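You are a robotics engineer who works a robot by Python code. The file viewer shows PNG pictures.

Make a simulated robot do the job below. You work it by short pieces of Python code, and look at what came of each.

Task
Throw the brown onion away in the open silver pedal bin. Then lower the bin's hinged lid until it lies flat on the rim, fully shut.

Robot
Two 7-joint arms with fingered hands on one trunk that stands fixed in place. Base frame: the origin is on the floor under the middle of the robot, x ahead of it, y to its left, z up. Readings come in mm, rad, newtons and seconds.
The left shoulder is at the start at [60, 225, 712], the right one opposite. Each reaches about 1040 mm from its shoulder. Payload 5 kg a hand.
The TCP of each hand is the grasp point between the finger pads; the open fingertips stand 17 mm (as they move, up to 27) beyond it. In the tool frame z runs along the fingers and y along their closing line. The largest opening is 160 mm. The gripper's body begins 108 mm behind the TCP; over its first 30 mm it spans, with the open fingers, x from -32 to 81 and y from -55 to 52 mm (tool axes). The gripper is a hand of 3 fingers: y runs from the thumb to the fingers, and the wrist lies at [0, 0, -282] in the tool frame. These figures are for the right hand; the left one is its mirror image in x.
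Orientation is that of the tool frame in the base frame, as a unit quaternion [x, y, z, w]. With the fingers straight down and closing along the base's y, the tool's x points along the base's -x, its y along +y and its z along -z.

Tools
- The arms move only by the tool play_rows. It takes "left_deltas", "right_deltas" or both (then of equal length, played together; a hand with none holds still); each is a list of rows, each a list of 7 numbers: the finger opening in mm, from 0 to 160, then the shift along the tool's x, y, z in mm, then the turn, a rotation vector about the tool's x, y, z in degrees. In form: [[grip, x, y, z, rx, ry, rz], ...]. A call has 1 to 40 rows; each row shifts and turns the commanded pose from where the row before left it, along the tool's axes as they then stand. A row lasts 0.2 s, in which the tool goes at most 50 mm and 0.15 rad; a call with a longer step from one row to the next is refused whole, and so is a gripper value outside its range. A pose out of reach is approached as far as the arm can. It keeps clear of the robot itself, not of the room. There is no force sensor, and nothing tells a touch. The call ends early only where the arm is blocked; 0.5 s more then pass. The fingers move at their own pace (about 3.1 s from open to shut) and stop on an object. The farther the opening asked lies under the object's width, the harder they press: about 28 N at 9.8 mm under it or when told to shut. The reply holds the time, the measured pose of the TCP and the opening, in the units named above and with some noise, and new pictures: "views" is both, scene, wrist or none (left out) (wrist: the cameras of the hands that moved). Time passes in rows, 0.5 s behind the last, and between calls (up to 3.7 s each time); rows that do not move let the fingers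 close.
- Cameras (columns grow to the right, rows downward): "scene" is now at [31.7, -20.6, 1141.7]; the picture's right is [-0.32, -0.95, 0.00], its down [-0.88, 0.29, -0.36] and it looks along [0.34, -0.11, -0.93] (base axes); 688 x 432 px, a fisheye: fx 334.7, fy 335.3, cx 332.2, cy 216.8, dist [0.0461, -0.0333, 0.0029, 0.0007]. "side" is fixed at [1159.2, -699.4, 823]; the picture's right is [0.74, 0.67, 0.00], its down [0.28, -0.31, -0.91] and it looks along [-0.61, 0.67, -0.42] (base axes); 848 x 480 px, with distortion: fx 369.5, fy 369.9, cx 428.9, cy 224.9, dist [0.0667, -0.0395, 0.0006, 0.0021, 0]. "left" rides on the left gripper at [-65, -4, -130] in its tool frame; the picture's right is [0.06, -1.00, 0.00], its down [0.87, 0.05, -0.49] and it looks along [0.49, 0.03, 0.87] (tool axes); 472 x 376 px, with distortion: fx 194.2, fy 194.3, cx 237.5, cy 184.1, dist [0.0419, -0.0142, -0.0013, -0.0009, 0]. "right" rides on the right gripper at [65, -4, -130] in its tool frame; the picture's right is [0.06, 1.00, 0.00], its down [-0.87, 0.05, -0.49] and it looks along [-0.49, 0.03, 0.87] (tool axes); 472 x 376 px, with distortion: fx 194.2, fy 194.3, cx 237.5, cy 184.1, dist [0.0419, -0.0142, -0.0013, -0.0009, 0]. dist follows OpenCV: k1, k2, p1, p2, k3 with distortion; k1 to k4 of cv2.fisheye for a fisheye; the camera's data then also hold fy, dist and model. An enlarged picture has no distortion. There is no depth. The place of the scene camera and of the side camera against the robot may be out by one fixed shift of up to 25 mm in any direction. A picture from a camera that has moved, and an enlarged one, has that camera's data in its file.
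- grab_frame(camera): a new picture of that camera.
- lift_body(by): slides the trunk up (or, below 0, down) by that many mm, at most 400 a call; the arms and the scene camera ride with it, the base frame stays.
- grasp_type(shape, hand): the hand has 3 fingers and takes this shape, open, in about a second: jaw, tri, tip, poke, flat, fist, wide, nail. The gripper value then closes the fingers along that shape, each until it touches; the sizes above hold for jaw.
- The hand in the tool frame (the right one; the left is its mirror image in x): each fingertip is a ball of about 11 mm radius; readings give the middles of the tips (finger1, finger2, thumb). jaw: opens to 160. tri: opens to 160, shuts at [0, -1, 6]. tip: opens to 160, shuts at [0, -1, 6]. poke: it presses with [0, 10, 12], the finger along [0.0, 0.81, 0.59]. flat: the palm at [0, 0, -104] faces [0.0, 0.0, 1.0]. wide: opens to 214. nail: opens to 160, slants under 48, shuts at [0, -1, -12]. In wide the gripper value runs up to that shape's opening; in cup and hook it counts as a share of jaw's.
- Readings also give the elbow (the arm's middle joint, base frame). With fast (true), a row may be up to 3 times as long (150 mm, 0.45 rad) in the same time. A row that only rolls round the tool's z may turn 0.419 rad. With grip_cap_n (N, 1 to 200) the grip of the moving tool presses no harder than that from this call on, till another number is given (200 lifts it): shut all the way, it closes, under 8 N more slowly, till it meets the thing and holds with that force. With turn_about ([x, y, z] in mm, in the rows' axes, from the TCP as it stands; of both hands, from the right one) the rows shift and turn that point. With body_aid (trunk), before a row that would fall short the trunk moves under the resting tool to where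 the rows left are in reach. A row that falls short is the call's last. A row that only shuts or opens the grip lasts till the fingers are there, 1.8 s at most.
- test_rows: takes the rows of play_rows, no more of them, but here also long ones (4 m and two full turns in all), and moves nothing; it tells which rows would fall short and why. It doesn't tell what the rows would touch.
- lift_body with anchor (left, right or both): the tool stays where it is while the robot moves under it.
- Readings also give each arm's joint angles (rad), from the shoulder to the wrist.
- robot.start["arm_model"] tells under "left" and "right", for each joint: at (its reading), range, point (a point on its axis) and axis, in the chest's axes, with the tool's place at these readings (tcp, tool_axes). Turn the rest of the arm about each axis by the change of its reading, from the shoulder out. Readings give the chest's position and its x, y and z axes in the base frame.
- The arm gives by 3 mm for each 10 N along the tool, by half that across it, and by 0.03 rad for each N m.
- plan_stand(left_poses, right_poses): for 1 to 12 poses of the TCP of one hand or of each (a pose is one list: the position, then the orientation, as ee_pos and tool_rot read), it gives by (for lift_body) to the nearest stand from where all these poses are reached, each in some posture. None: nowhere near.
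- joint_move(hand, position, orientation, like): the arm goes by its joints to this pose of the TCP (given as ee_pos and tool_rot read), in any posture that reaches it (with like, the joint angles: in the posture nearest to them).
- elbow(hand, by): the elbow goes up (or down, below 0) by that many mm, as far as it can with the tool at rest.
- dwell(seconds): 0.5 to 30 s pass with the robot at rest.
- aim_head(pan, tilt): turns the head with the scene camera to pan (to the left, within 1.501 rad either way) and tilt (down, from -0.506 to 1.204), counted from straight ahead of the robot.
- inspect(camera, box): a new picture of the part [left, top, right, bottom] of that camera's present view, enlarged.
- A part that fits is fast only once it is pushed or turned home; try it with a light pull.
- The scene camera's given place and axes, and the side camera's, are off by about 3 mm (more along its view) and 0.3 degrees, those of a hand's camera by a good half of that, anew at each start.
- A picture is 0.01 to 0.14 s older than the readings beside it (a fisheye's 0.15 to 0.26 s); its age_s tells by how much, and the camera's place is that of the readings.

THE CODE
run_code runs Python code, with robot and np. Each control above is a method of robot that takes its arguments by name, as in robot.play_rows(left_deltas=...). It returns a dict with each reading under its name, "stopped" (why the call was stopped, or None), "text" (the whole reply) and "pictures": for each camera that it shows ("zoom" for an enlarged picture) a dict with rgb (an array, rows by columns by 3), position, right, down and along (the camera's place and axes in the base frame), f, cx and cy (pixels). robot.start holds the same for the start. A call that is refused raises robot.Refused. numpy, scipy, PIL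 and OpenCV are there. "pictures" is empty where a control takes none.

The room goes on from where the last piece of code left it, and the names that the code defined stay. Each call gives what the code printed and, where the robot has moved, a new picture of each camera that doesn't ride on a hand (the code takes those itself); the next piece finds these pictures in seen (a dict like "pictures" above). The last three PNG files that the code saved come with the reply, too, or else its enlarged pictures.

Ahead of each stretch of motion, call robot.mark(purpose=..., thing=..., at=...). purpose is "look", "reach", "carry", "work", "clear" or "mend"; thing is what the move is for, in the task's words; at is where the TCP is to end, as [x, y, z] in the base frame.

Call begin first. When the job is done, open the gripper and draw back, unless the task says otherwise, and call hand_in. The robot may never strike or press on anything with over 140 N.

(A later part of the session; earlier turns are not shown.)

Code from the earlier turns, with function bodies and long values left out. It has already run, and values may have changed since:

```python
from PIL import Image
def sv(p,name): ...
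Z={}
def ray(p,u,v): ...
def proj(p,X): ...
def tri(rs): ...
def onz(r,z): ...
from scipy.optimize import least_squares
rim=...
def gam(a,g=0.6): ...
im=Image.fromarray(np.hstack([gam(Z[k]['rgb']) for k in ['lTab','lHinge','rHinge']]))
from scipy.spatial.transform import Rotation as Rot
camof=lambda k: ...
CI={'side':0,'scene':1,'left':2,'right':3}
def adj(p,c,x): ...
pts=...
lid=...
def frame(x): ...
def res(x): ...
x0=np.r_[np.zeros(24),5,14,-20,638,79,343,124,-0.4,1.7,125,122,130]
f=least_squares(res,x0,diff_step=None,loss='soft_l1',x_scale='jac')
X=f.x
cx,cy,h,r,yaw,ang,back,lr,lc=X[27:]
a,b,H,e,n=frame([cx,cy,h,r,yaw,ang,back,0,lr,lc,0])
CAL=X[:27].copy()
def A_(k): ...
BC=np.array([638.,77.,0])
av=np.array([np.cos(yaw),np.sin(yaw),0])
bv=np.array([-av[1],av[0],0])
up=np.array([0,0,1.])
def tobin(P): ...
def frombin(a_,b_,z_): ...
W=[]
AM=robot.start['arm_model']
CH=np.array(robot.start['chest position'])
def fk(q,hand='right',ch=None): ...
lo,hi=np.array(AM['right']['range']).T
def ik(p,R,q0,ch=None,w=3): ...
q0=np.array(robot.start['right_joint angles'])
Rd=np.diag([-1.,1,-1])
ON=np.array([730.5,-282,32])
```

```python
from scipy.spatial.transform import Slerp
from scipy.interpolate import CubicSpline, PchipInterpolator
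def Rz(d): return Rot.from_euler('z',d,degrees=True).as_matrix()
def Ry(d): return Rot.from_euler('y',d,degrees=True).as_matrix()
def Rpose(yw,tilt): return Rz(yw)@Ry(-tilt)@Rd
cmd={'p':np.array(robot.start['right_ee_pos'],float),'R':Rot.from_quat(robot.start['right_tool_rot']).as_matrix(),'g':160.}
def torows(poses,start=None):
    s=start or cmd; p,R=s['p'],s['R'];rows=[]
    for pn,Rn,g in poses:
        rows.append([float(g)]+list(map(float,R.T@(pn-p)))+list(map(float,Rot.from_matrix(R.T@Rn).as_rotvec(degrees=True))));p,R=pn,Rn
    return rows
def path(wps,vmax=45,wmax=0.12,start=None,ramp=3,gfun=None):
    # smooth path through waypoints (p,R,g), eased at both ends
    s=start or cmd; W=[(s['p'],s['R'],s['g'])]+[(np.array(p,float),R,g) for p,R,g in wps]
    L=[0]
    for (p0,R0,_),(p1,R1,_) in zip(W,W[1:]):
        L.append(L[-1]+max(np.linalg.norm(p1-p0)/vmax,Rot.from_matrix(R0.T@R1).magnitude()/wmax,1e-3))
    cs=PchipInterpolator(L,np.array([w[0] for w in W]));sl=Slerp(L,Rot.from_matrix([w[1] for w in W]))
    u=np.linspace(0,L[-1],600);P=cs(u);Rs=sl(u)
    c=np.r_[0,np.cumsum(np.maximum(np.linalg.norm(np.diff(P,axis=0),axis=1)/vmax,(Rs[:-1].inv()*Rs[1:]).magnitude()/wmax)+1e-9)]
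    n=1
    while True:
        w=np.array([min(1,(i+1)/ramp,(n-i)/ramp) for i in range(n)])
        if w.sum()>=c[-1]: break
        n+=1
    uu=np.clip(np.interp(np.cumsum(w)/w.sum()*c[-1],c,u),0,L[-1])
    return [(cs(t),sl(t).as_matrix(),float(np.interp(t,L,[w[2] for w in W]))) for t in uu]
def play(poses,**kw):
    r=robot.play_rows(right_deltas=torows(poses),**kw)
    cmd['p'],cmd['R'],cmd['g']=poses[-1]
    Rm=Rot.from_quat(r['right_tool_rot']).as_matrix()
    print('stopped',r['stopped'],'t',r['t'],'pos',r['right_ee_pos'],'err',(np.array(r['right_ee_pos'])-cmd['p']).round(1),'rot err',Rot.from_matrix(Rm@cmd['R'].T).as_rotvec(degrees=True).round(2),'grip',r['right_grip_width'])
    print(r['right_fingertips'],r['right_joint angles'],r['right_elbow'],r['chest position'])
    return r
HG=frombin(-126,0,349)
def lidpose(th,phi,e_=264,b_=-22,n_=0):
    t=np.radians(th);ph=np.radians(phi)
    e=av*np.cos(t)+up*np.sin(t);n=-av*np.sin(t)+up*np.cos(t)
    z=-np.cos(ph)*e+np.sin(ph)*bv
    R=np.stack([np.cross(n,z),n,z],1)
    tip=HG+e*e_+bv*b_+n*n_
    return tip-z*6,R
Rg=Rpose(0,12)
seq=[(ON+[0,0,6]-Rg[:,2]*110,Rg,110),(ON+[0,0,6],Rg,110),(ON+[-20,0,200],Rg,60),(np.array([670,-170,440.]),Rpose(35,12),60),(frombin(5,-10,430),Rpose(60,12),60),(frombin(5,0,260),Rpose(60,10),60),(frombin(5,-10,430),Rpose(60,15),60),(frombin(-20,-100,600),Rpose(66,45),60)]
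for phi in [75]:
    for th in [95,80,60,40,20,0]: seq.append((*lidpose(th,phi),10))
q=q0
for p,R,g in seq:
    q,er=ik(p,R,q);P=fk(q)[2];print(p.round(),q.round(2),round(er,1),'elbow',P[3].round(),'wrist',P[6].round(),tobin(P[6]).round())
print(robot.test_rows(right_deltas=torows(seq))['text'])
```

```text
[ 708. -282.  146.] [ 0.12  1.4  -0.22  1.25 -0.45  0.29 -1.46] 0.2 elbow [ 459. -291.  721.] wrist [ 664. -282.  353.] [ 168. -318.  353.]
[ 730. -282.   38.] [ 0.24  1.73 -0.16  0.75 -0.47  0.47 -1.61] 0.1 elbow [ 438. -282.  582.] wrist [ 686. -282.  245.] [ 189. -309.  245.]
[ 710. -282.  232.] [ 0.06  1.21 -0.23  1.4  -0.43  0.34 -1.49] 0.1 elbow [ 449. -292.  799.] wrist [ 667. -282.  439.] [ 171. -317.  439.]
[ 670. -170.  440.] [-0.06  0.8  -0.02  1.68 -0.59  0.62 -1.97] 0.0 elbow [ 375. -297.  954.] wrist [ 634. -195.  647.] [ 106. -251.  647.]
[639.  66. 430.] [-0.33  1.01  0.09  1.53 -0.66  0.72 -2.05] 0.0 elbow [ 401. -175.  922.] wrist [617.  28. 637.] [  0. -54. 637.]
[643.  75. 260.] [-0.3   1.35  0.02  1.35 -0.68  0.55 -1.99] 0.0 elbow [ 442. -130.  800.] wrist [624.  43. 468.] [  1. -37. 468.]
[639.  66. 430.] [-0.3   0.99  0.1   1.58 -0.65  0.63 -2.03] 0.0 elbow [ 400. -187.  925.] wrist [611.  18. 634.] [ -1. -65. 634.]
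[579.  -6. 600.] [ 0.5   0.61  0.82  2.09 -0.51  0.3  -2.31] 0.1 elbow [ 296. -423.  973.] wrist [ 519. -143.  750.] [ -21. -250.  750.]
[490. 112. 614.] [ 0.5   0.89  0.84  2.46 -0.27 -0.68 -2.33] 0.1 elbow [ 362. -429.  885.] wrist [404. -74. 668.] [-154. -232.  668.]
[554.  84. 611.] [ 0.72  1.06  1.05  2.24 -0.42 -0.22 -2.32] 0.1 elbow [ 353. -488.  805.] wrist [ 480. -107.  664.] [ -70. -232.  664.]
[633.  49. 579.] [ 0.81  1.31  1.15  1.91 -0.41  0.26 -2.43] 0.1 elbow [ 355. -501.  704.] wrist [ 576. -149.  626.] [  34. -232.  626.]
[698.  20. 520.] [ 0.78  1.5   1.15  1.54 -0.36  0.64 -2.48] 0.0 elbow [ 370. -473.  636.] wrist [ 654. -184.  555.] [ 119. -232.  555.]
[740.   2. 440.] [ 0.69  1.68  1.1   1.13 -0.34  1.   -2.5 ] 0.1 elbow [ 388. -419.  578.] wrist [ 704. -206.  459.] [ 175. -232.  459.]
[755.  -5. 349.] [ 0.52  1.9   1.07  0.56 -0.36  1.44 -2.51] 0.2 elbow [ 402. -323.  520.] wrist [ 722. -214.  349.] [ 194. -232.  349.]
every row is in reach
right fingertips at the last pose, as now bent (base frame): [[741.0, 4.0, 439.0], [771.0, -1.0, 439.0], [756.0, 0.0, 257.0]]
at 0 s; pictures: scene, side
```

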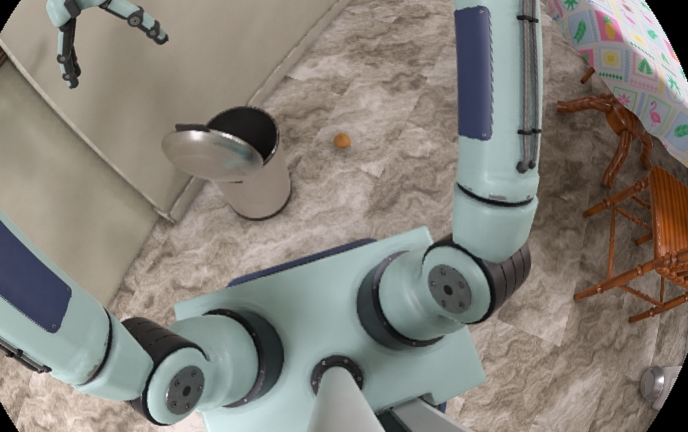

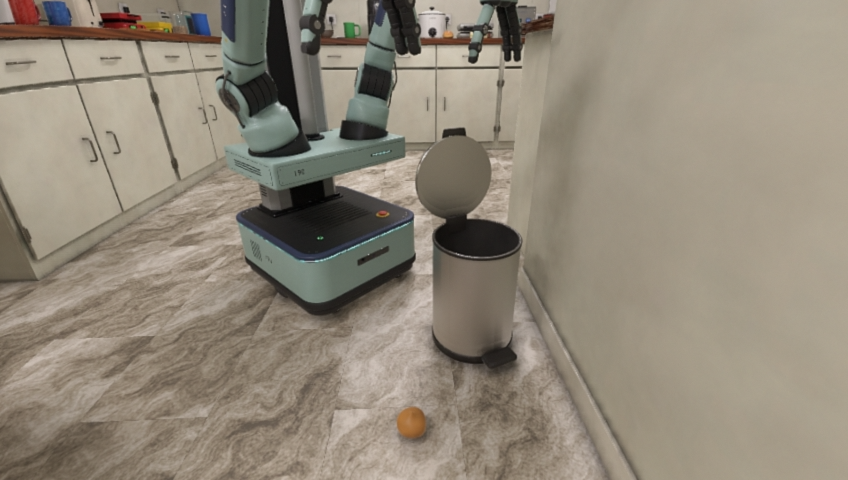

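```python
G=ON+[0,0,6]
pre=G-Rg[:,2]*100
poses=path([(pre-Rg[:,2]*100,Rg,112),(pre,Rg,110)])
print(len(poses),robot.test_rows(right_deltas=torows(poses))['text'])
robot.mark(purpose='reach',thing='brown onion',at=[float(v) for v in G])
r=play(poses,views='wrist')
p=r['pictures']['right'];print(proj(p,ON))
Image.fromarray(p['rgb'].astype(np.uint8)).resize((944,752),Image.LANCZOS).save('w.png')
```

```text
18 every row is in reach
right fingertips at the last pose, as now bent (base frame): [[698.0, -192.0, 126.0], [727.0, -192.0, 132.0], [712.0, -374.0, 130.0]]
stopped None t 4.2 pos [709.8, -283.1, 134.4] err [ 0.1 -1.1 -1.4] rot err [ 0.24  0.07 -0.09] grip 109.3
[[14.9, 64.9, 6.6], [-14.4, 64.0, 7.1], [0.4, -67.2, 5.0]] [0.155, 1.424, -0.185, 1.203, -0.522, 0.318, -1.431] [458.2, -298.5, 705.4] [1.2, 0.1, 709.9]
[237.39973336 134.93017548]
at 4 s; pictures: scene, side, w.png
```

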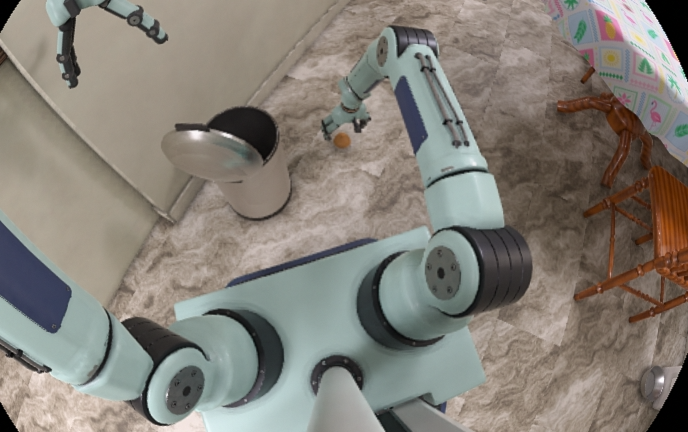

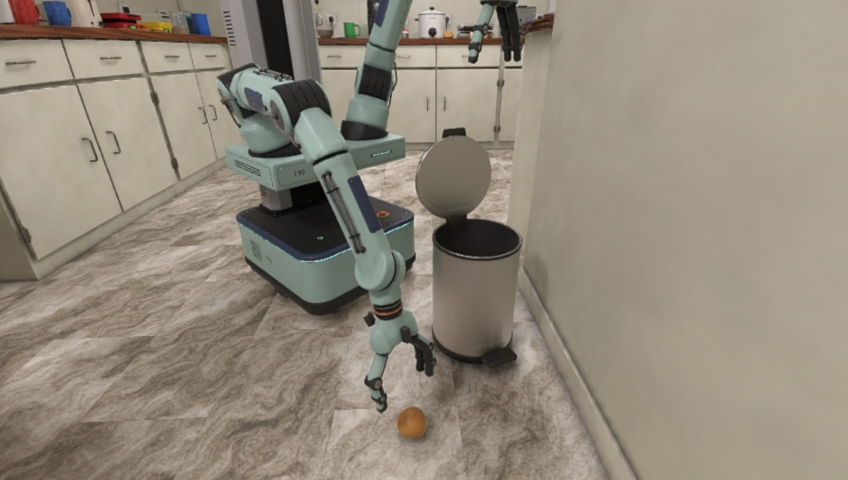

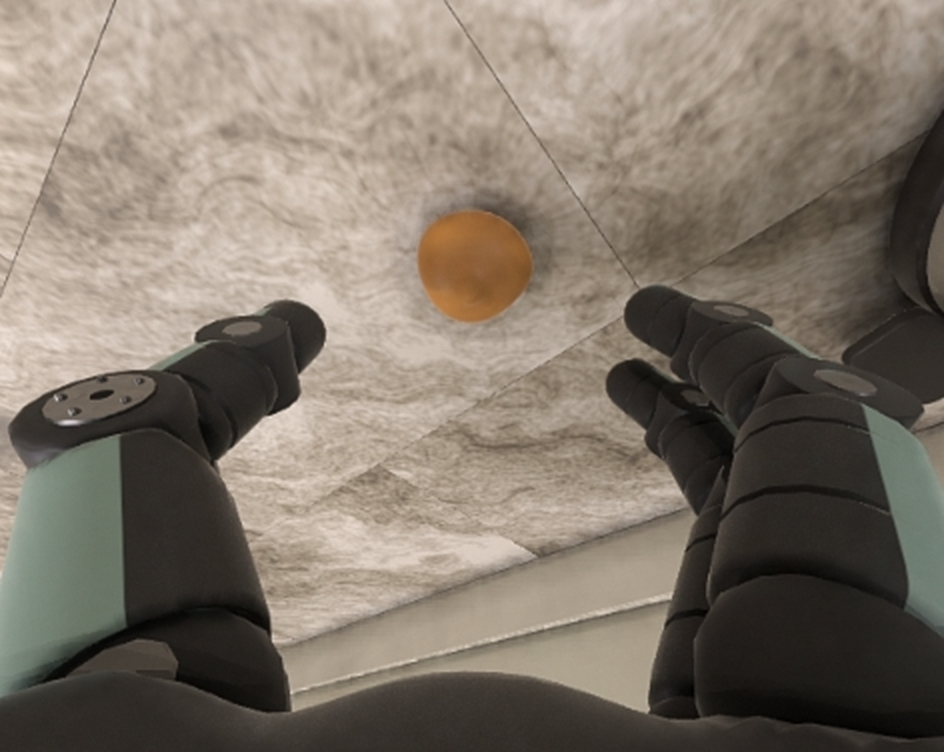

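```python
c=onz(ray(p,237.3,132.7),30);print(c)
G=np.array([c[0]-1,c[1]+1.5,31.5])
poses=path([(G,Rg,104)],vmax=30)
poses+=[(G,Rg,0)]
robot.mark(purpose='reach',thing='brown onion',at=[float(v) for v in G])
r=play(poses,views='wrist',grip_cap_n=18)
p=r['pictures']['right']
Image.fromarray(p['rgb'].astype(np.uint8)).resize((944,752),Image.LANCZOS).save('w.png')
sv(robot.inspect(camera='side',box=[350,360,480,450])['pictures']['zoom'],'z.png')
```

```text
[ 728.58976739 -282.26979166   30.        ]
stopped None t 8.5 pos [726.8, -281.2, 30.8] err [-0.8 -0.4 -0.7] rot err [ 0.   -0.06  0.  ] grip 53.8
[[15.3, 34.3, 6.5], [-15.5, 36.3, 6.2], [0.3, -40.9, 5.4]] [0.262, 1.744, -0.112, 0.733, -0.562, 0.475, -1.571] [435.5, -287.8, 571.6] [1.2, 0.1, 709.9]
at 9 s; pictures: scene, side, w.png, z.png
```

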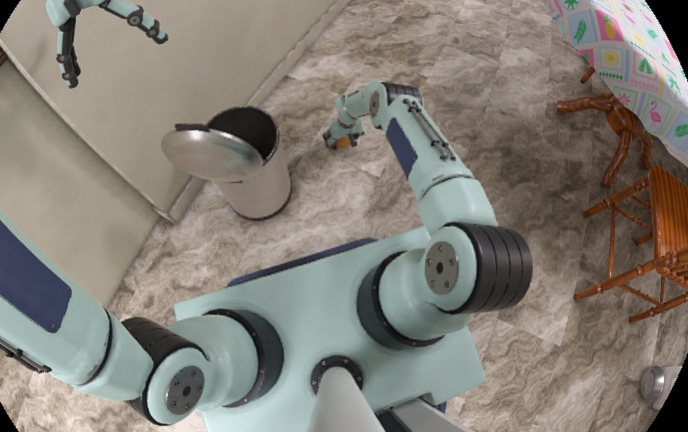

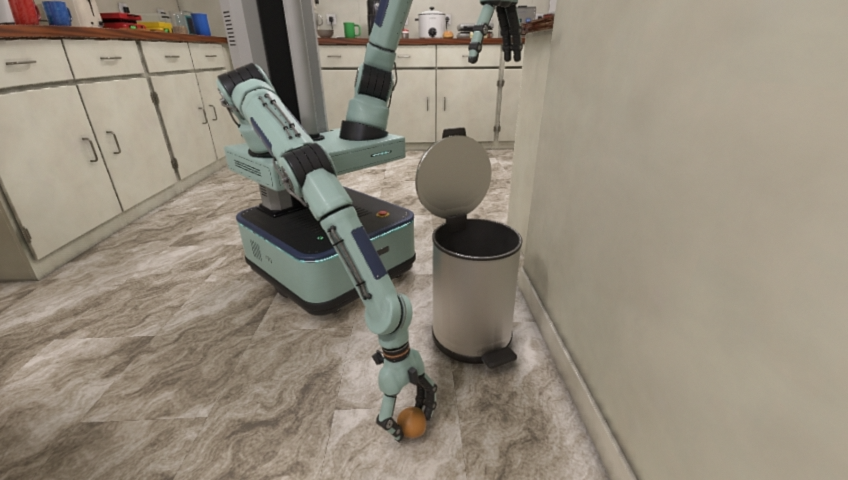

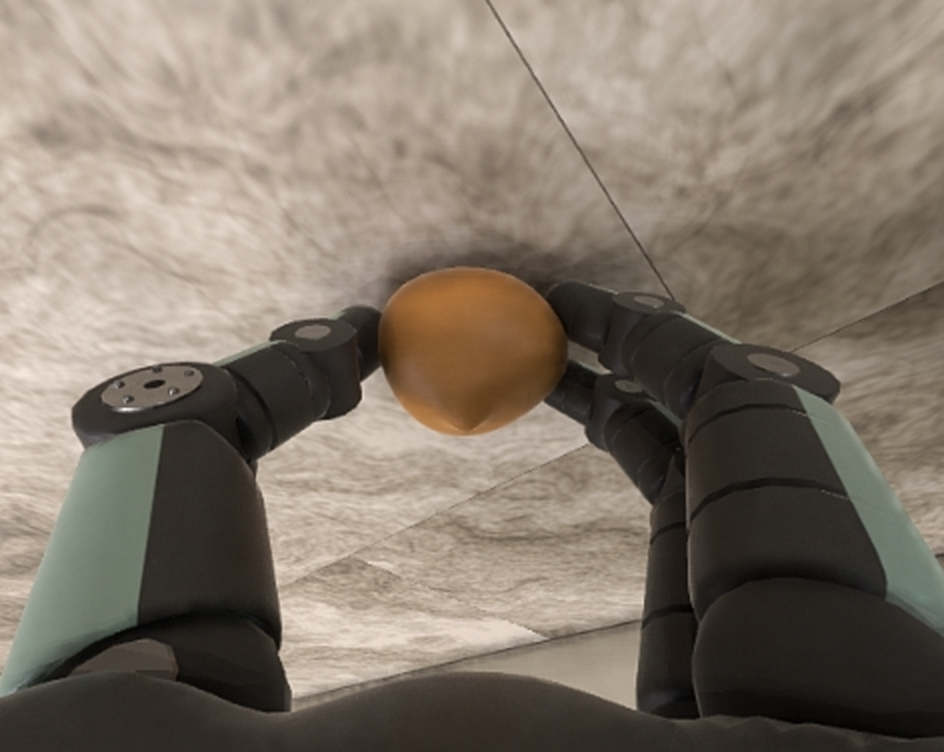

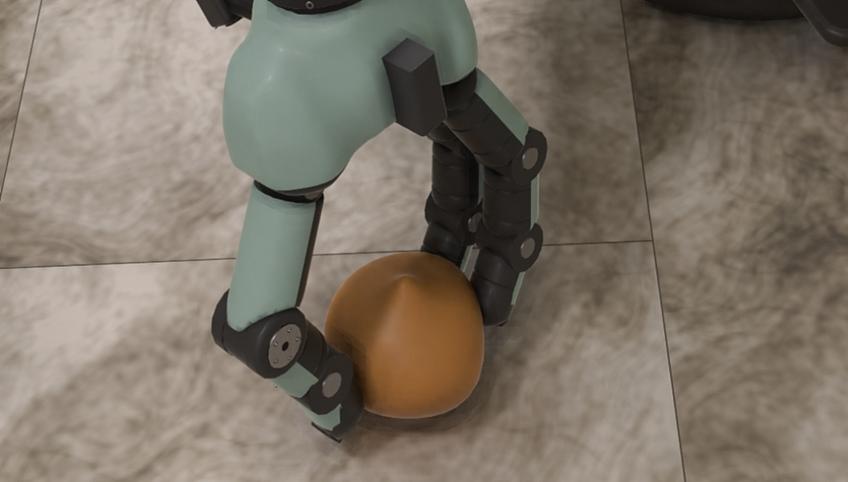

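```python
Rdrop=Rpose(62,7)
D=frombin(5,15,230)
wps=[(G+[-8,0,80],Rg,0),(np.array([695,-235,330.]),Rpose(25,11),0),(frombin(25,-130,425),Rpose(48,9),0),(frombin(6,-5,415),Rdrop,0),(frombin(5,8,330),Rdrop,0),(D,Rdrop,0)]
poses=path(wps,vmax=42)
for p_,R_,g_ in poses: print(tobin(p_).round(),end=' ')
print(len(poses),robot.test_rows(right_deltas=torows(poses))['text'])
robot.mark(purpose='carry',thing='brown onion',at=[float(v) for v in D])
r=play(poses,views='wrist')
p=r['pictures']['right']
Image.fromarray(gam(p['rgb'])).resize((944,752),Image.LANCZOS).save('w.png')
```

```text
[ 225. -292.   45.] [ 223. -293.   72.] [ 219. -295.  113.] [ 215. -294.  153.] [ 210. -291.  194.] [ 204. -286.  233.] [ 196. -279.  273.] [ 186. -269.  311.] [ 168. -255.  345.] [ 141. -238.  370.] [ 111. -218.  390.] [  81. -196.  406.] [  53. -169.  418.] [  29. -137.  425.] [ 16. -99. 424.] [ 10. -59. 422.] [  7. -18. 418.] [  5.   2. 392.] [  5.   6. 352.] [  5.  10. 311.] [  5.  13. 271.] [  5.  15. 244.] [  5.  15. 230.] 23 every row is in reach
right fingertips at the last pose, as now bent (base frame): [[612.0, 91.0, 222.0], [625.0, 119.0, 226.0], [686.0, 69.0, 225.0]]
stopped None t 13.6 pos [648.6, 88.1, 230.2] err [-0.  -0.6  0.2] rot err [-0.09  0.25  0.23] grip 53.2
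[[15.0, 33.8, 5.9], [-14.6, 35.0, 5.8], [0.3, -40.9, 5.4]] [-0.26, 1.466, 0.119, 1.183, -0.853, 0.716, -2.002] [450.0, -125.6, 752.8] [0.1, -0.3, 712.0]
at 14 s; pictures: scene, side, w.png
```

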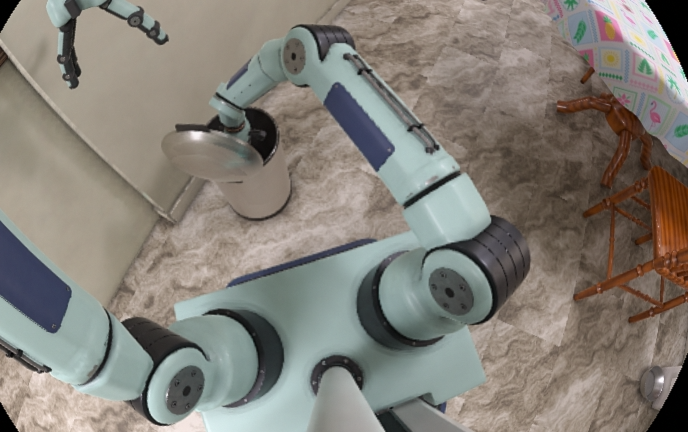

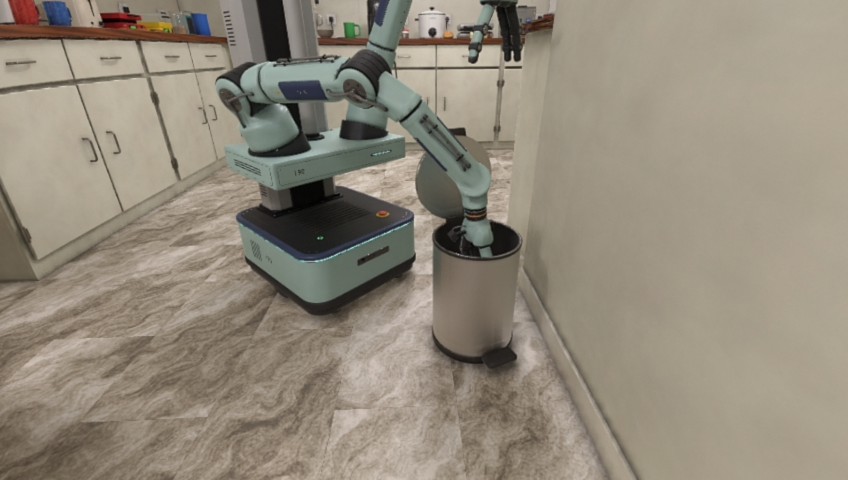

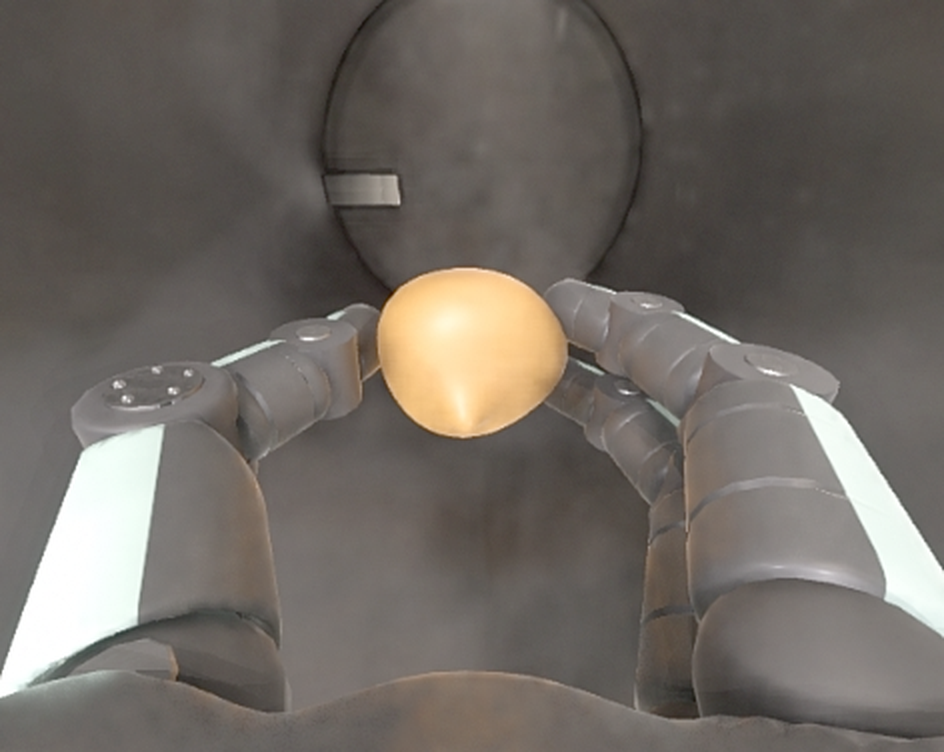

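```python
robot.mark(purpose='clear',thing='brown onion',at=[float(v) for v in D])
r=play([(D,Rdrop,88)],views='wrist')
p=robot.grab_frame(camera='right')['pictures']['right']
Image.fromarray(gam(p['rgb'],0.8)).resize((944,752),Image.LANCZOS).save('w.png')
qn=np.array(r['right_joint angles'])
for ph0 in [25,35,45,55]:
    q=qn;print('phi0',ph0)
    for p_,R_ in [(frombin(5,0,420),Rdrop),(frombin(-40,-60,640),Rpose(66,ph0))]: q,er=ik(p_,R_,q)
    for th in [95,80,60,40,20,0]:
        ph=ph0+(78-ph0)*(95-th)/95
        q,er=ik(*lidpose(th,ph),q);P=fk(q)[2];print(th,round(ph),q.round(2),round(er,1),'elbow',P[3].round(),'wrist',P[5].round())
```

```text
stopped None t 15.2 pos [649.2, 87.7, 231.0] err [ 0.6 -1.   1. ] rot err [-0.19  0.19  0.23] grip 88.2
[[15.0, 54.4, 7.3], [-15.3, 54.2, 6.2], [-0.8, -56.5, 4.7]] [-0.26, 1.463, 0.119, 1.187, -0.853, 0.714, -2.0] [447.8, -126.6, 753.6] [0.1, -0.3, 712.0]
phi0 25
95 25 [-0.43  0.51  0.28  2.04 -0.75  0.55 -1.74] 0.1 elbow [ 263. -241. 1060.] wrist [423.  15. 872.]
80 33 [ 0.08  0.66  0.63  1.87 -0.5   0.64 -2.17] 0.1 elbow [ 331. -328.  993.] wrist [530. -72. 846.]
60 45 [ 0.39  0.98  0.81  1.57 -0.36  0.88 -2.5 ] 0.0 elbow [ 393. -395.  864.] wrist [ 647. -172.  755.]
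40 56 [ 0.49  1.3   0.86  1.23 -0.28  1.11 -2.65] 0.0 elbow [ 421. -405.  734.] wrist [ 717. -241.  623.]
20 67 [ 0.53  1.59  0.87  0.91 -0.2   1.28 -2.66] 0.0 elbow [ 422. -380.  620.] wrist [ 731. -277.  478.]
0 78 [ 0.56  1.82  0.89  0.72 -0.08  1.29 -2.55] 0.0 elbow [ 401. -350.  534.] wrist [ 697. -280.  349.]
phi0 35
95 35 [-0.43  0.45  0.2   2.17 -0.59  0.22 -1.77] 0.1 elbow [ 249. -255. 1067.] wrist [408. -26. 847.]
80 42 [ 0.22  0.66  0.71  1.98 -0.4   0.42 -2.21] 0.1 elbow [ 329. -359.  981.] wrist [ 513. -101.  820.]
60 51 [ 0.49  1.01  0.89  1.65 -0.32  0.73 -2.5 ] 0.0 elbow [ 386. -422.  846.] wrist [ 628. -186.  735.]
40 60 [ 0.56  1.32  0.91  1.31 -0.26  1.   -2.63] 0.0 elbow [ 412. -424.  722.] wrist [ 700. -246.  611.]
20 69 [ 0.56  1.59  0.91  0.97 -0.19  1.2  -2.64] 0.1 elbow [ 416. -391.  616.] wrist [ 721. -277.  475.]
0 78 [ 0.56  1.83  0.91  0.72 -0.1   1.29 -2.54] 0.0 elbow [ 400. -350.  532.] wrist [ 697. -280.  349.]
phi0 45
95 45 [ 0.36  0.76  1.1   2.29 -1.93  0.57 -0.87] 0.3 elbow [ 343. -387.  950.] wrist [395. -62. 815.]
80 50 [ 0.62  1.06  1.29  2.07 -1.51  0.65 -1.48] 0.1 elbow [ 371. -457.  825.] wrist [ 496. -126.  790.]
60 57 [ 0.74  1.42  1.4   1.73 -1.23  0.88 -1.94] 0.1 elbow [ 381. -469.  679.] wrist [ 609. -198.  713.]
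40 64 [ 0.74  1.67  1.45  1.38 -1.07  1.08 -2.18] 0.0 elbow [ 381. -437.  585.] wrist [ 683. -250.  599.]
20 71 [ 0.7   1.87  1.49  1.03 -0.96  1.23 -2.28] 0.0 elbow [ 378. -388.  522.] wrist [ 711. -277.  471.]
0 78 [ 0.64  2.01  1.45  0.72 -0.78  1.31 -2.31] 0.1 elbow [ 373. -340.  483.] wrist [ 697. -280.  349.]
phi0 55
95 55 [ 0.04  0.53  0.54  2.38 -0.17 -0.33 -2.15] 0.1 elbow [ 292. -329. 1025.] wrist [385. -93. 776.]
80 59 [ 0.51  0.8   0.92  2.15 -0.29  0.04 -2.31] 0.1 elbow [ 340. -430.  918.] wrist [ 481. -146.  756.]
60 63 [ 0.67  1.12  1.03  1.81 -0.28  0.46 -2.51] 0.1 elbow [ 372. -471.  787.] wrist [ 590. -207.  689.]
40 68 [ 0.68  1.39  1.02  1.45 -0.24  0.78 -2.59] 0.0 elbow [ 391. -455.  685.] wrist [ 666. -251.  587.]
20 73 [ 0.64  1.62  0.99  1.08 -0.21  1.06 -2.59] 0.1 elbow [ 401. -412.  600.] wrist [ 701. -276.  468.]
0 78 [ 0.58  1.85  0.97  0.72 -0.17  1.28 -2.52] 0.1 elbow [ 397. -351.  527.] wrist [ 697. -280.  349.]
at 15 s; pictures: scene, side, w.png
```

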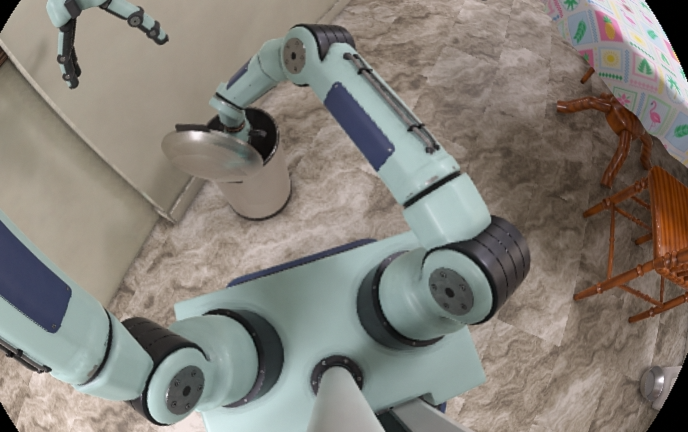

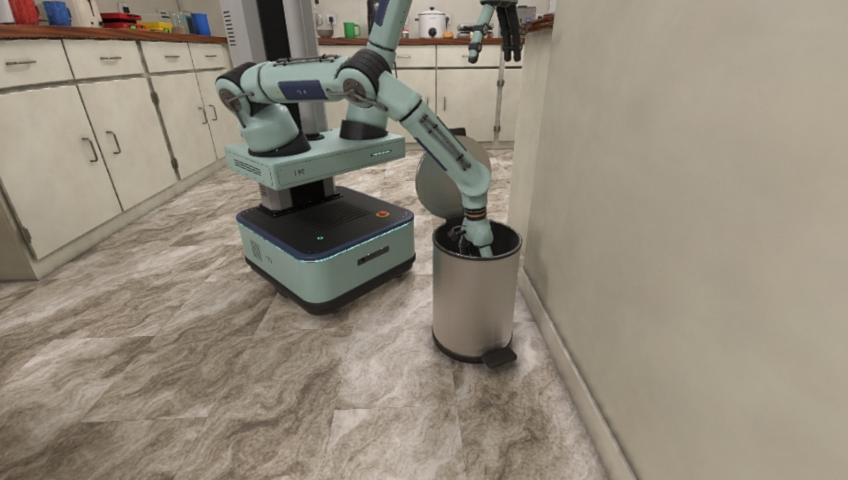

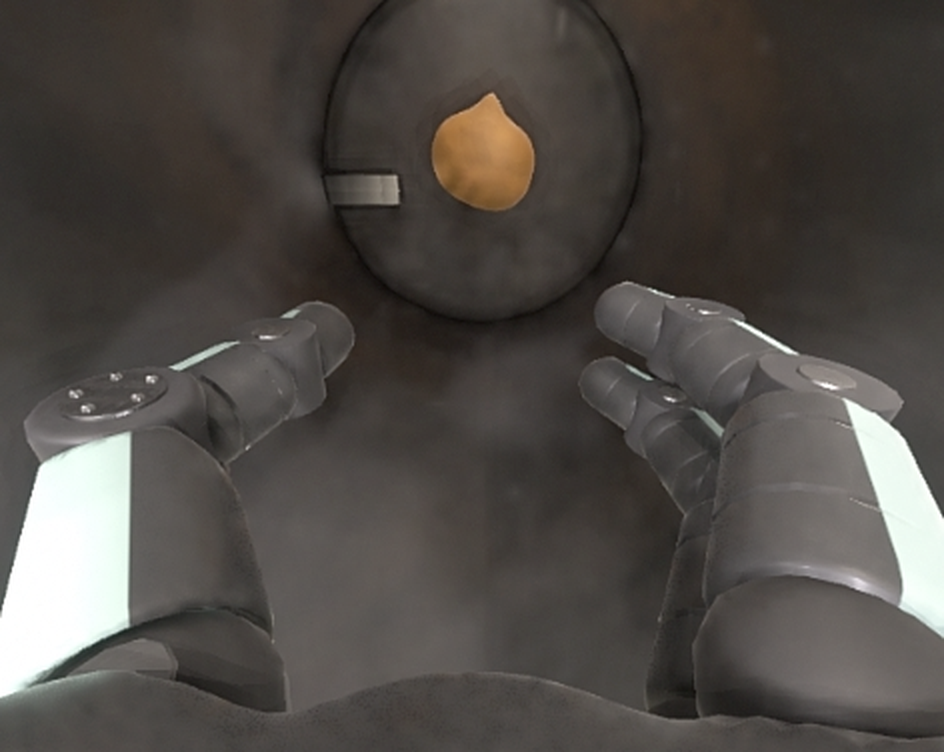

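```python
PH0=32
T0,RT0=lidpose(95.2,PH0,e_=263,b_=-12)
preT=T0-RT0[:,2]*55
wps=[(frombin(5,8,385),Rdrop,62),(frombin(-5,-30,520),Rpose(64,18),50),(frombin(-60,-52,650),Rpose(66,27),46),(preT,RT0,44)]
poses=path(wps,vmax=42)
# clearance of a boxed hand from lid disc/tab, rim and the left hand
t=np.radians(95.2);e0=av*np.cos(t)+up*np.sin(t);n0=-av*np.sin(t)+up*np.cos(t)
lidpts=np.array([HG+e0*(126+rr*np.cos(u))+bv*rr*np.sin(u) for rr in (124,90,50) for u in np.linspace(0,6.28,60)]+[HG+e0*272+bv*s for s in range(-36,37,6)])
rimpts=np.array([frombin(118*np.cos(u),118*np.sin(u),345) for u in np.linspace(0,6.28,80)])
leftpts=np.array([[566,216+s*91,z_] for s in(-1,1) for z_ in (793,830,870)]+[[566,170,920],[566,216,1080]])
def boxd(P,p_,R_):
    L=(P-p_)@R_;out=[]
    for lo_,hi_ in [([-28,-45,-45],[28,45,17]),([-35,-70,-108],[35,70,-45]),([-35,-57,-167],[85,57,-108]),([-55,-55,-340],[55,55,-167])]:
        out.append(np.linalg.norm(np.maximum(0,np.maximum(np.array(lo_)-L,L-np.array(hi_))),axis=1).min())
    return round(min(out))
for p_,R_,g_ in poses: print(tobin(p_).round(),boxd(lidpts,p_,R_),boxd(rimpts,p_,R_),boxd(leftpts,p_,R_))
print(len(poses),robot.test_rows(right_deltas=torows(poses))['text'])
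```

```text
[  5.  15. 244.] 59 15 209
[  5.  14. 271.] 58 28 182
[  5.  13. 313.] 59 37 141
[  5.  10. 354.] 62 54 102
[  5.   7. 396.] 66 68 64
[  5.  -4. 436.] 69 92 46
[  2. -18. 474.] 72 119 62
[ -4. -29. 514.] 69 152 73
[-14. -34. 554.] 63 188 73
[-25. -38. 593.] 59 224 69
[-42. -45. 631.] 64 259 80
[-73. -54. 654.] 39 280 91
[-114.  -51.  660.] 24 287 87
[-141.  -46.  662.] 24 290 83
[-155.  -44.  662.] 24 291 82
15 every row is in reach
right fingertips at the last pose, as now bent (base frame): [[427.0, 110.0, 644.0], [436.0, 133.0, 660.0], [532.0, 77.0, 663.0]]
at 16 s; pictures: scene, side
```

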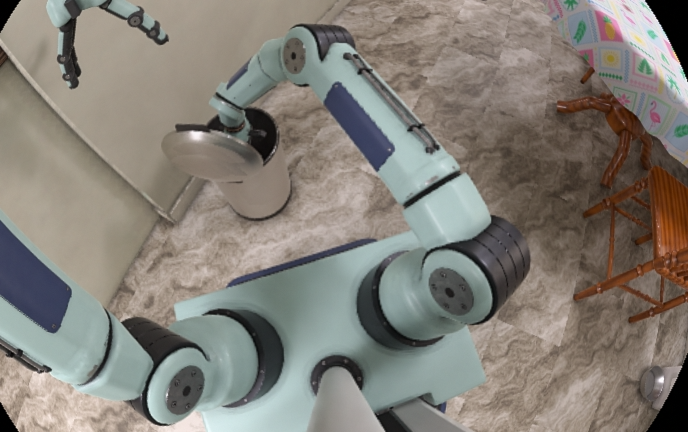

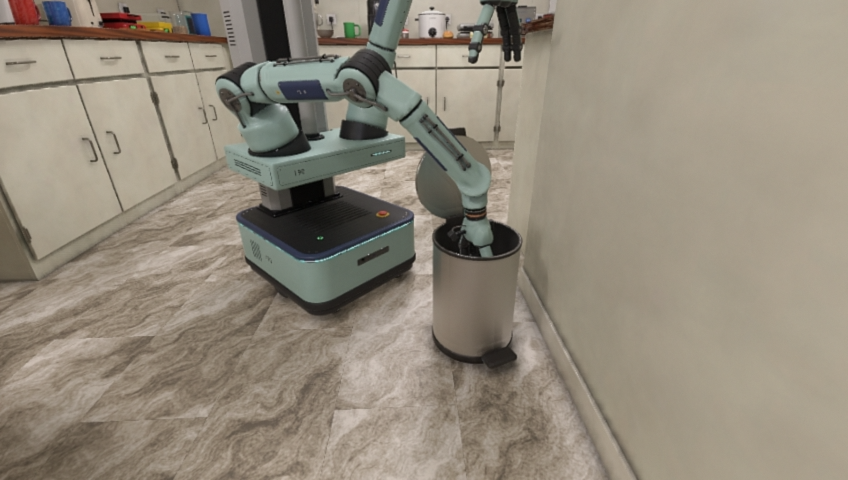

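```python
robot.mark(purpose='reach',thing="bin's hinged lid",at=[float(v) for v in T0])
r=play(poses,views='wrist')
Z['rTab']=robot.inspect(camera='right',box=[157,70,317,198])['pictures']['zoom']
p=r['pictures']['right']
Image.fromarray(gam(p['rgb'],0.8)).resize((944,752),Image.LANCZOS).save('w.png')
import cv2
def overlay(pz,P3,name,s=2,g=0.7):
    im=cv2.resize(gam(pz['rgb'],g),None,fx=s,fy=s,interpolation=cv2.INTER_CUBIC)
    for u,v in proj(pz,P3): cv2.circle(im,(int(round(u*s)),int(round(v*s))),2,(255,0,0),-1)
    Image.fromarray(im).save(name)
mdl=np.array([HG+e0*(126+123*np.cos(u))+bv*123*np.sin(u)-n0*4 for u in np.linspace(-1.2,1.2,40)]+[res.PP[k] for k in ('tabL','tabR','tabLb','tabRb')])
overlay(Z['rTab'],mdl,'z.png')
Z['sideT2']=robot.inspect(camera='side',box=[405,90,505,160])['pictures']['zoom']
Rm=Rot.from_quat(r['right_tool_rot']).as_matrix();tips=np.array(r['right_ee_pos'])+np.array(r['right_fingertips'])@Rm.T
overlay(A_('sideT2'),np.vstack([mdl,tips]),'s.png',s=1)
```

```text
stopped None t 19.2 pos [477.6, 97.0, 661.4] err [-1.1 -1.7 -1. ] rot err [ 0.19 -0.13  0.19] grip 46.5
[[15.6, 32.4, 5.6], [-15.5, 32.5, 5.8], [0.4, -34.0, 4.6]] [-0.284, 0.365, 0.407, 2.143, -0.663, 0.454, -1.798] [228.1, -289.2, 1075.7] [0.1, -0.4, 711.5]
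at 19 s; pictures: scene, side, w.png, z.png, s.png
```

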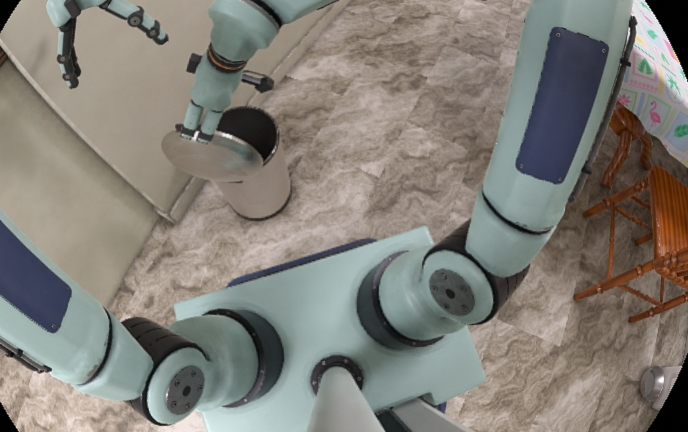

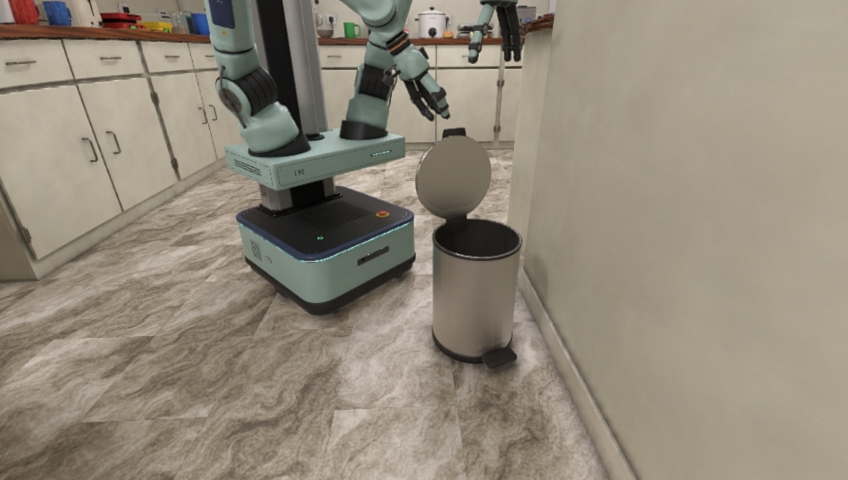

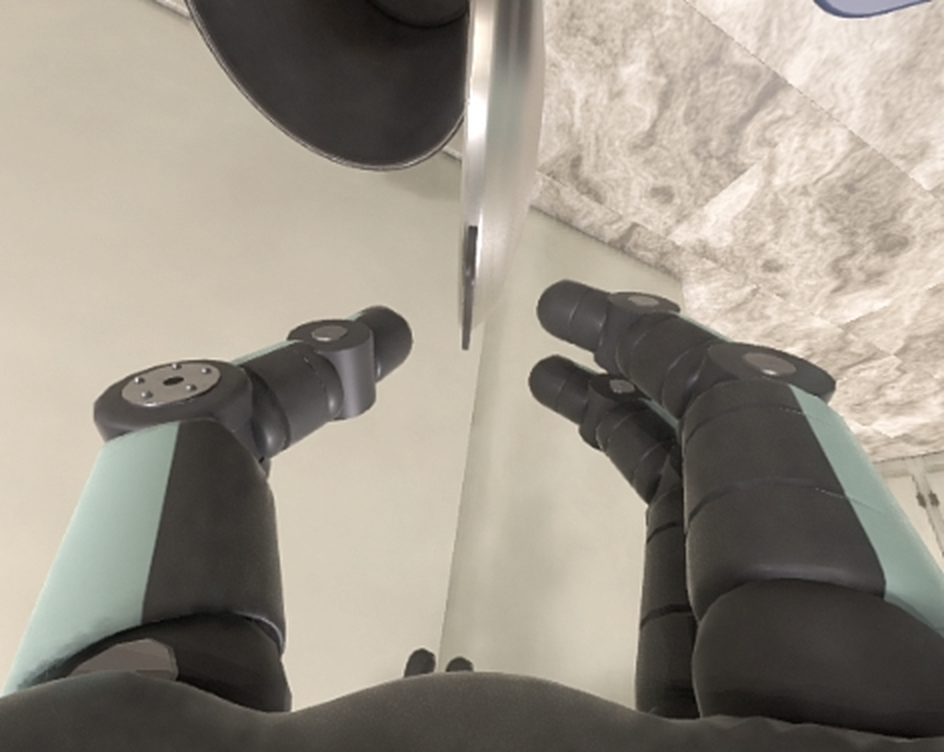

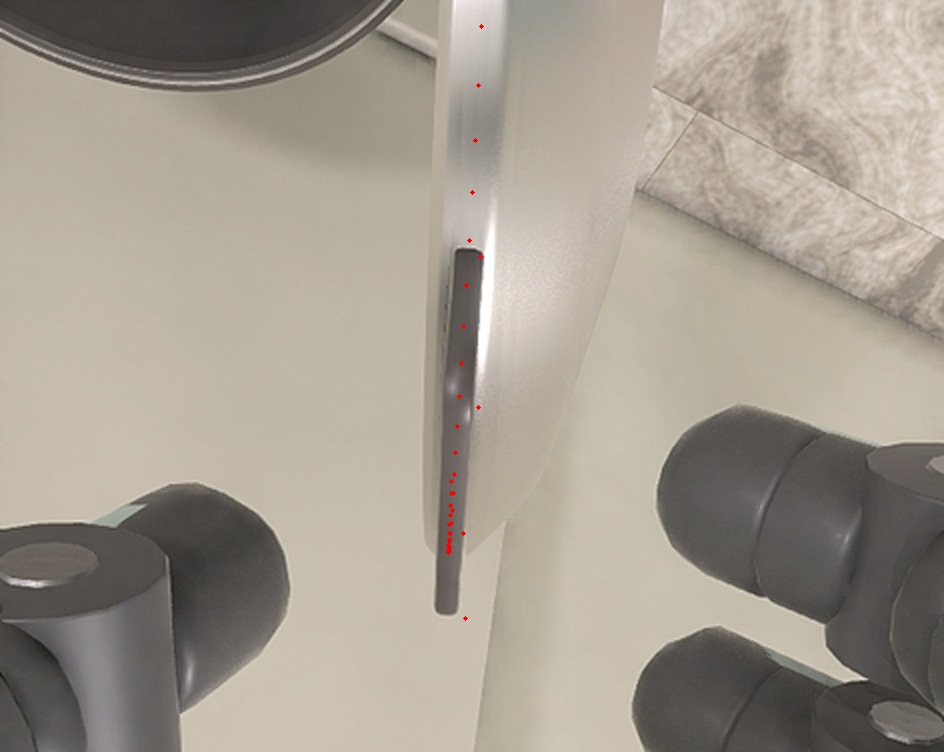

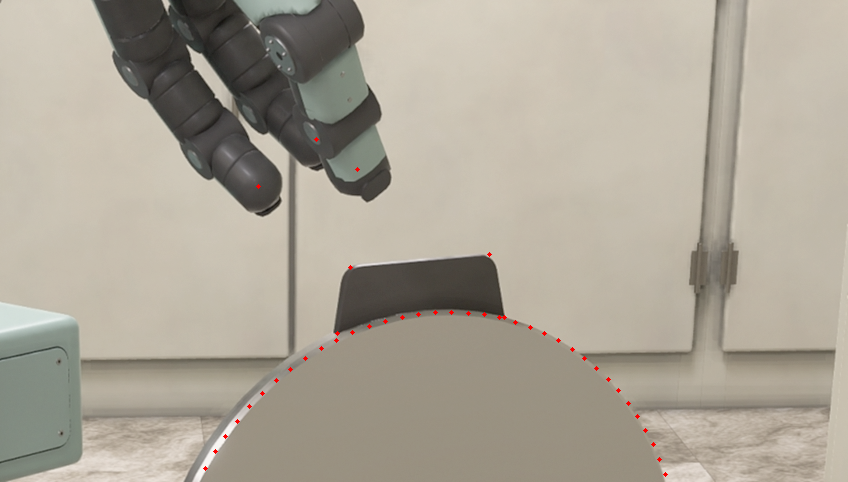

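```python
HG=frombin(-124,0,351)
T0,RT0=lidpose(95.2,PH0,e_=260.5,b_=-12,n_=-1)
print(tobin(T0),RT0.T@(T0-cmd['p']))
poses=path([(T0,RT0,34)],vmax=22,ramp=2)+[(T0,RT0,7)]
robot.mark(purpose='reach',thing="bin's hinged lid",at=[float(v) for v in T0])
r=play(poses,views='wrist')
sv(robot.inspect(camera='right',box=[177,110,297,206])['pictures']['zoom'],'z.png')
Image.open('z.png').resize((944,752),Image.LANCZOS).save('z.png')
sv(robot.inspect(camera='side',box=[415,105,495,155])['pictures']['zoom'],'s.png')
sv(robot.inspect(camera='scene',box=[155,85,235,165])['pictures']['zoom'],'t.png')
```

```text
[-147.07506747  -15.17951559  615.58586563] [ 0.36537741 -3.17303396 55.58472608]
stopped None t 22.2 pos [497.1, 119.5, 615.3] err [-0.2 -2.9 -0.3] rot err [ 0.11 -0.01  0.14] grip 7.5
[[14.9, 12.3, 5.8], [-14.8, 12.1, 4.9], [0.1, -11.7, 2.8]] [-0.379, 0.492, 0.283, 2.115, -0.757, 0.337, -1.66] [261.0, -252.8, 1059.7] [-0.0, -0.4, 711.6]
at 22 s; pictures: scene, side, z.png, s.png, t.png
```

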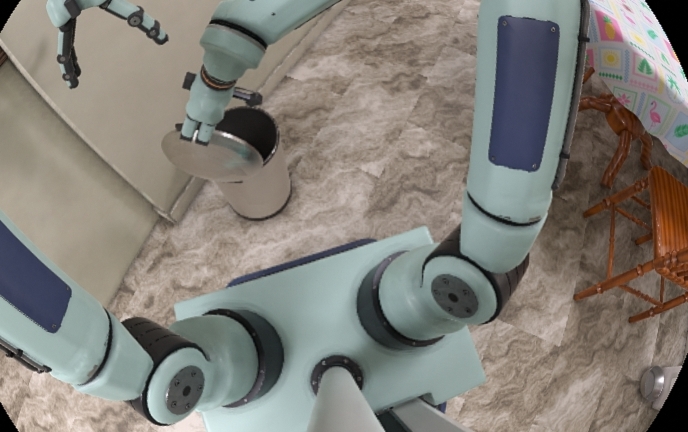

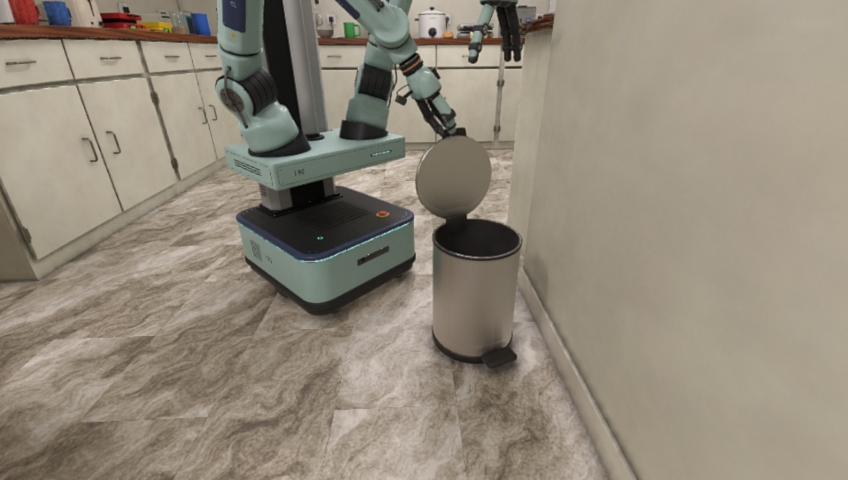

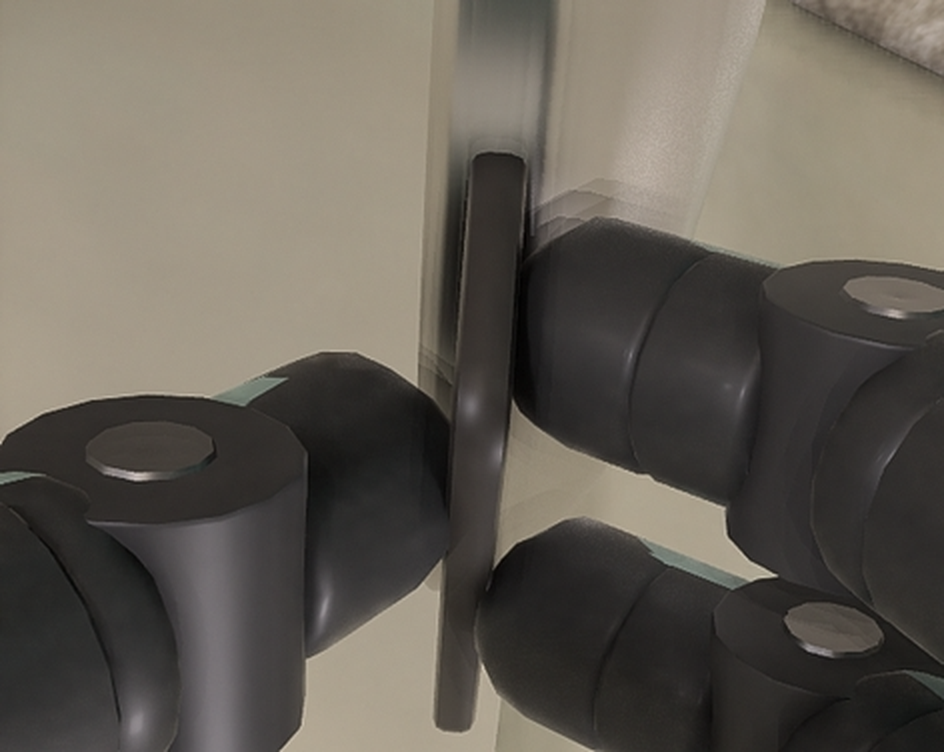

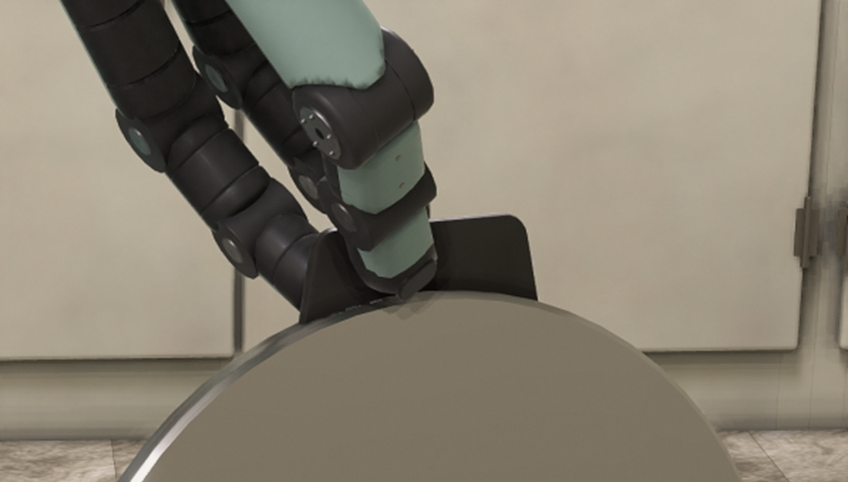

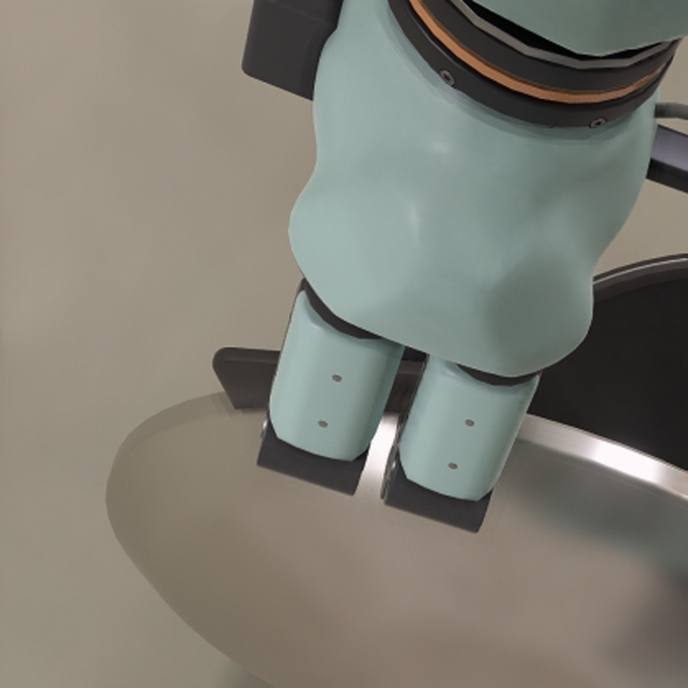

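```python
g=robot.grab_frame(camera='right');print(g['text'])
def arc(th0,th1,g,step=6.5,ramp=3):
    n=1
    while True:
        w=np.array([min(1,(i+1)/ramp,(n-i)/ramp) for i in range(n)])
        if w.sum()*step>=th0-th1: break
        n+=1
    out=[]
    for th in th0-(th0-th1)*np.cumsum(w)/w.sum():
        ph=np.interp(th,[10,95.2],[76,PH0]);e_=np.interp(th,[3,14,95.2],[265,262,260.5]);b_=np.interp(th,[10,95.2],[-18,-12])
        out.append((*lidpose(th,ph,e_=e_,b_=b_,n_=-1),g))
    return out
full=arc(95.2,0,10.5)
print(len(full),robot.test_rows(right_deltas=torows(full))['text'])
print(np.round(torows(full),1))
for p_,R_,g_ in full: print(boxd(leftpts,p_,R_),end=' ')
```

```text
taken
17 every row is in reach
right fingertips at the last pose, as now bent (base frame): [[746.0, 6.0, 362.0], [775.0, 0.0, 362.0], [760.0, 0.0, 338.0]]
[[ 10.5   0.3  -9.8   0.1  -1.8  -1.1   1.1]
 [ 10.5   0.9 -19.6   0.4  -3.5  -2.2   2.4]
 [ 10.5   1.6 -29.3   1.1  -5.1  -3.3   3.8]
 [ 10.5   1.7 -29.3   1.   -4.8  -3.3   4.1]
 [ 10.5   1.8 -29.3   0.9  -4.6  -3.3   4.4]
 [ 10.5   1.8 -29.3   0.8  -4.3  -3.3   4.6]
 [ 10.5   1.8 -29.3   0.7  -4.1  -3.3   4.9]
 [ 10.5   1.9 -29.3   0.7  -3.8  -3.3   5.1]
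 [ 10.5   1.9 -29.2   0.6  -3.5  -3.3   5.3]
 [ 10.5   2.  -29.2   0.5  -3.2  -3.3   5.5]
 [ 10.5   2.  -29.2   0.4  -2.9  -3.3   5.7]
 [ 10.5   2.  -29.2   0.3  -2.5  -3.3   5.8]
 [ 10.5   2.  -29.2   0.2  -2.2  -3.3   6. ]
 [ 10.5   1.7 -29.2  -0.   -1.9  -3.3   6.1]
 [ 10.5   0.2 -29.3  -0.2  -1.6  -1.4   6.1]
 [ 10.5  -0.1 -19.7  -0.   -1.    0.    4.1]
 [ 10.5   0.2  -9.8   0.1  -0.5  -0.    2.1]]
76 83 94 104 114 135 163 194 227 262 297 328 354 381 408 426 435
at 22 s; pictures: scene, side
```

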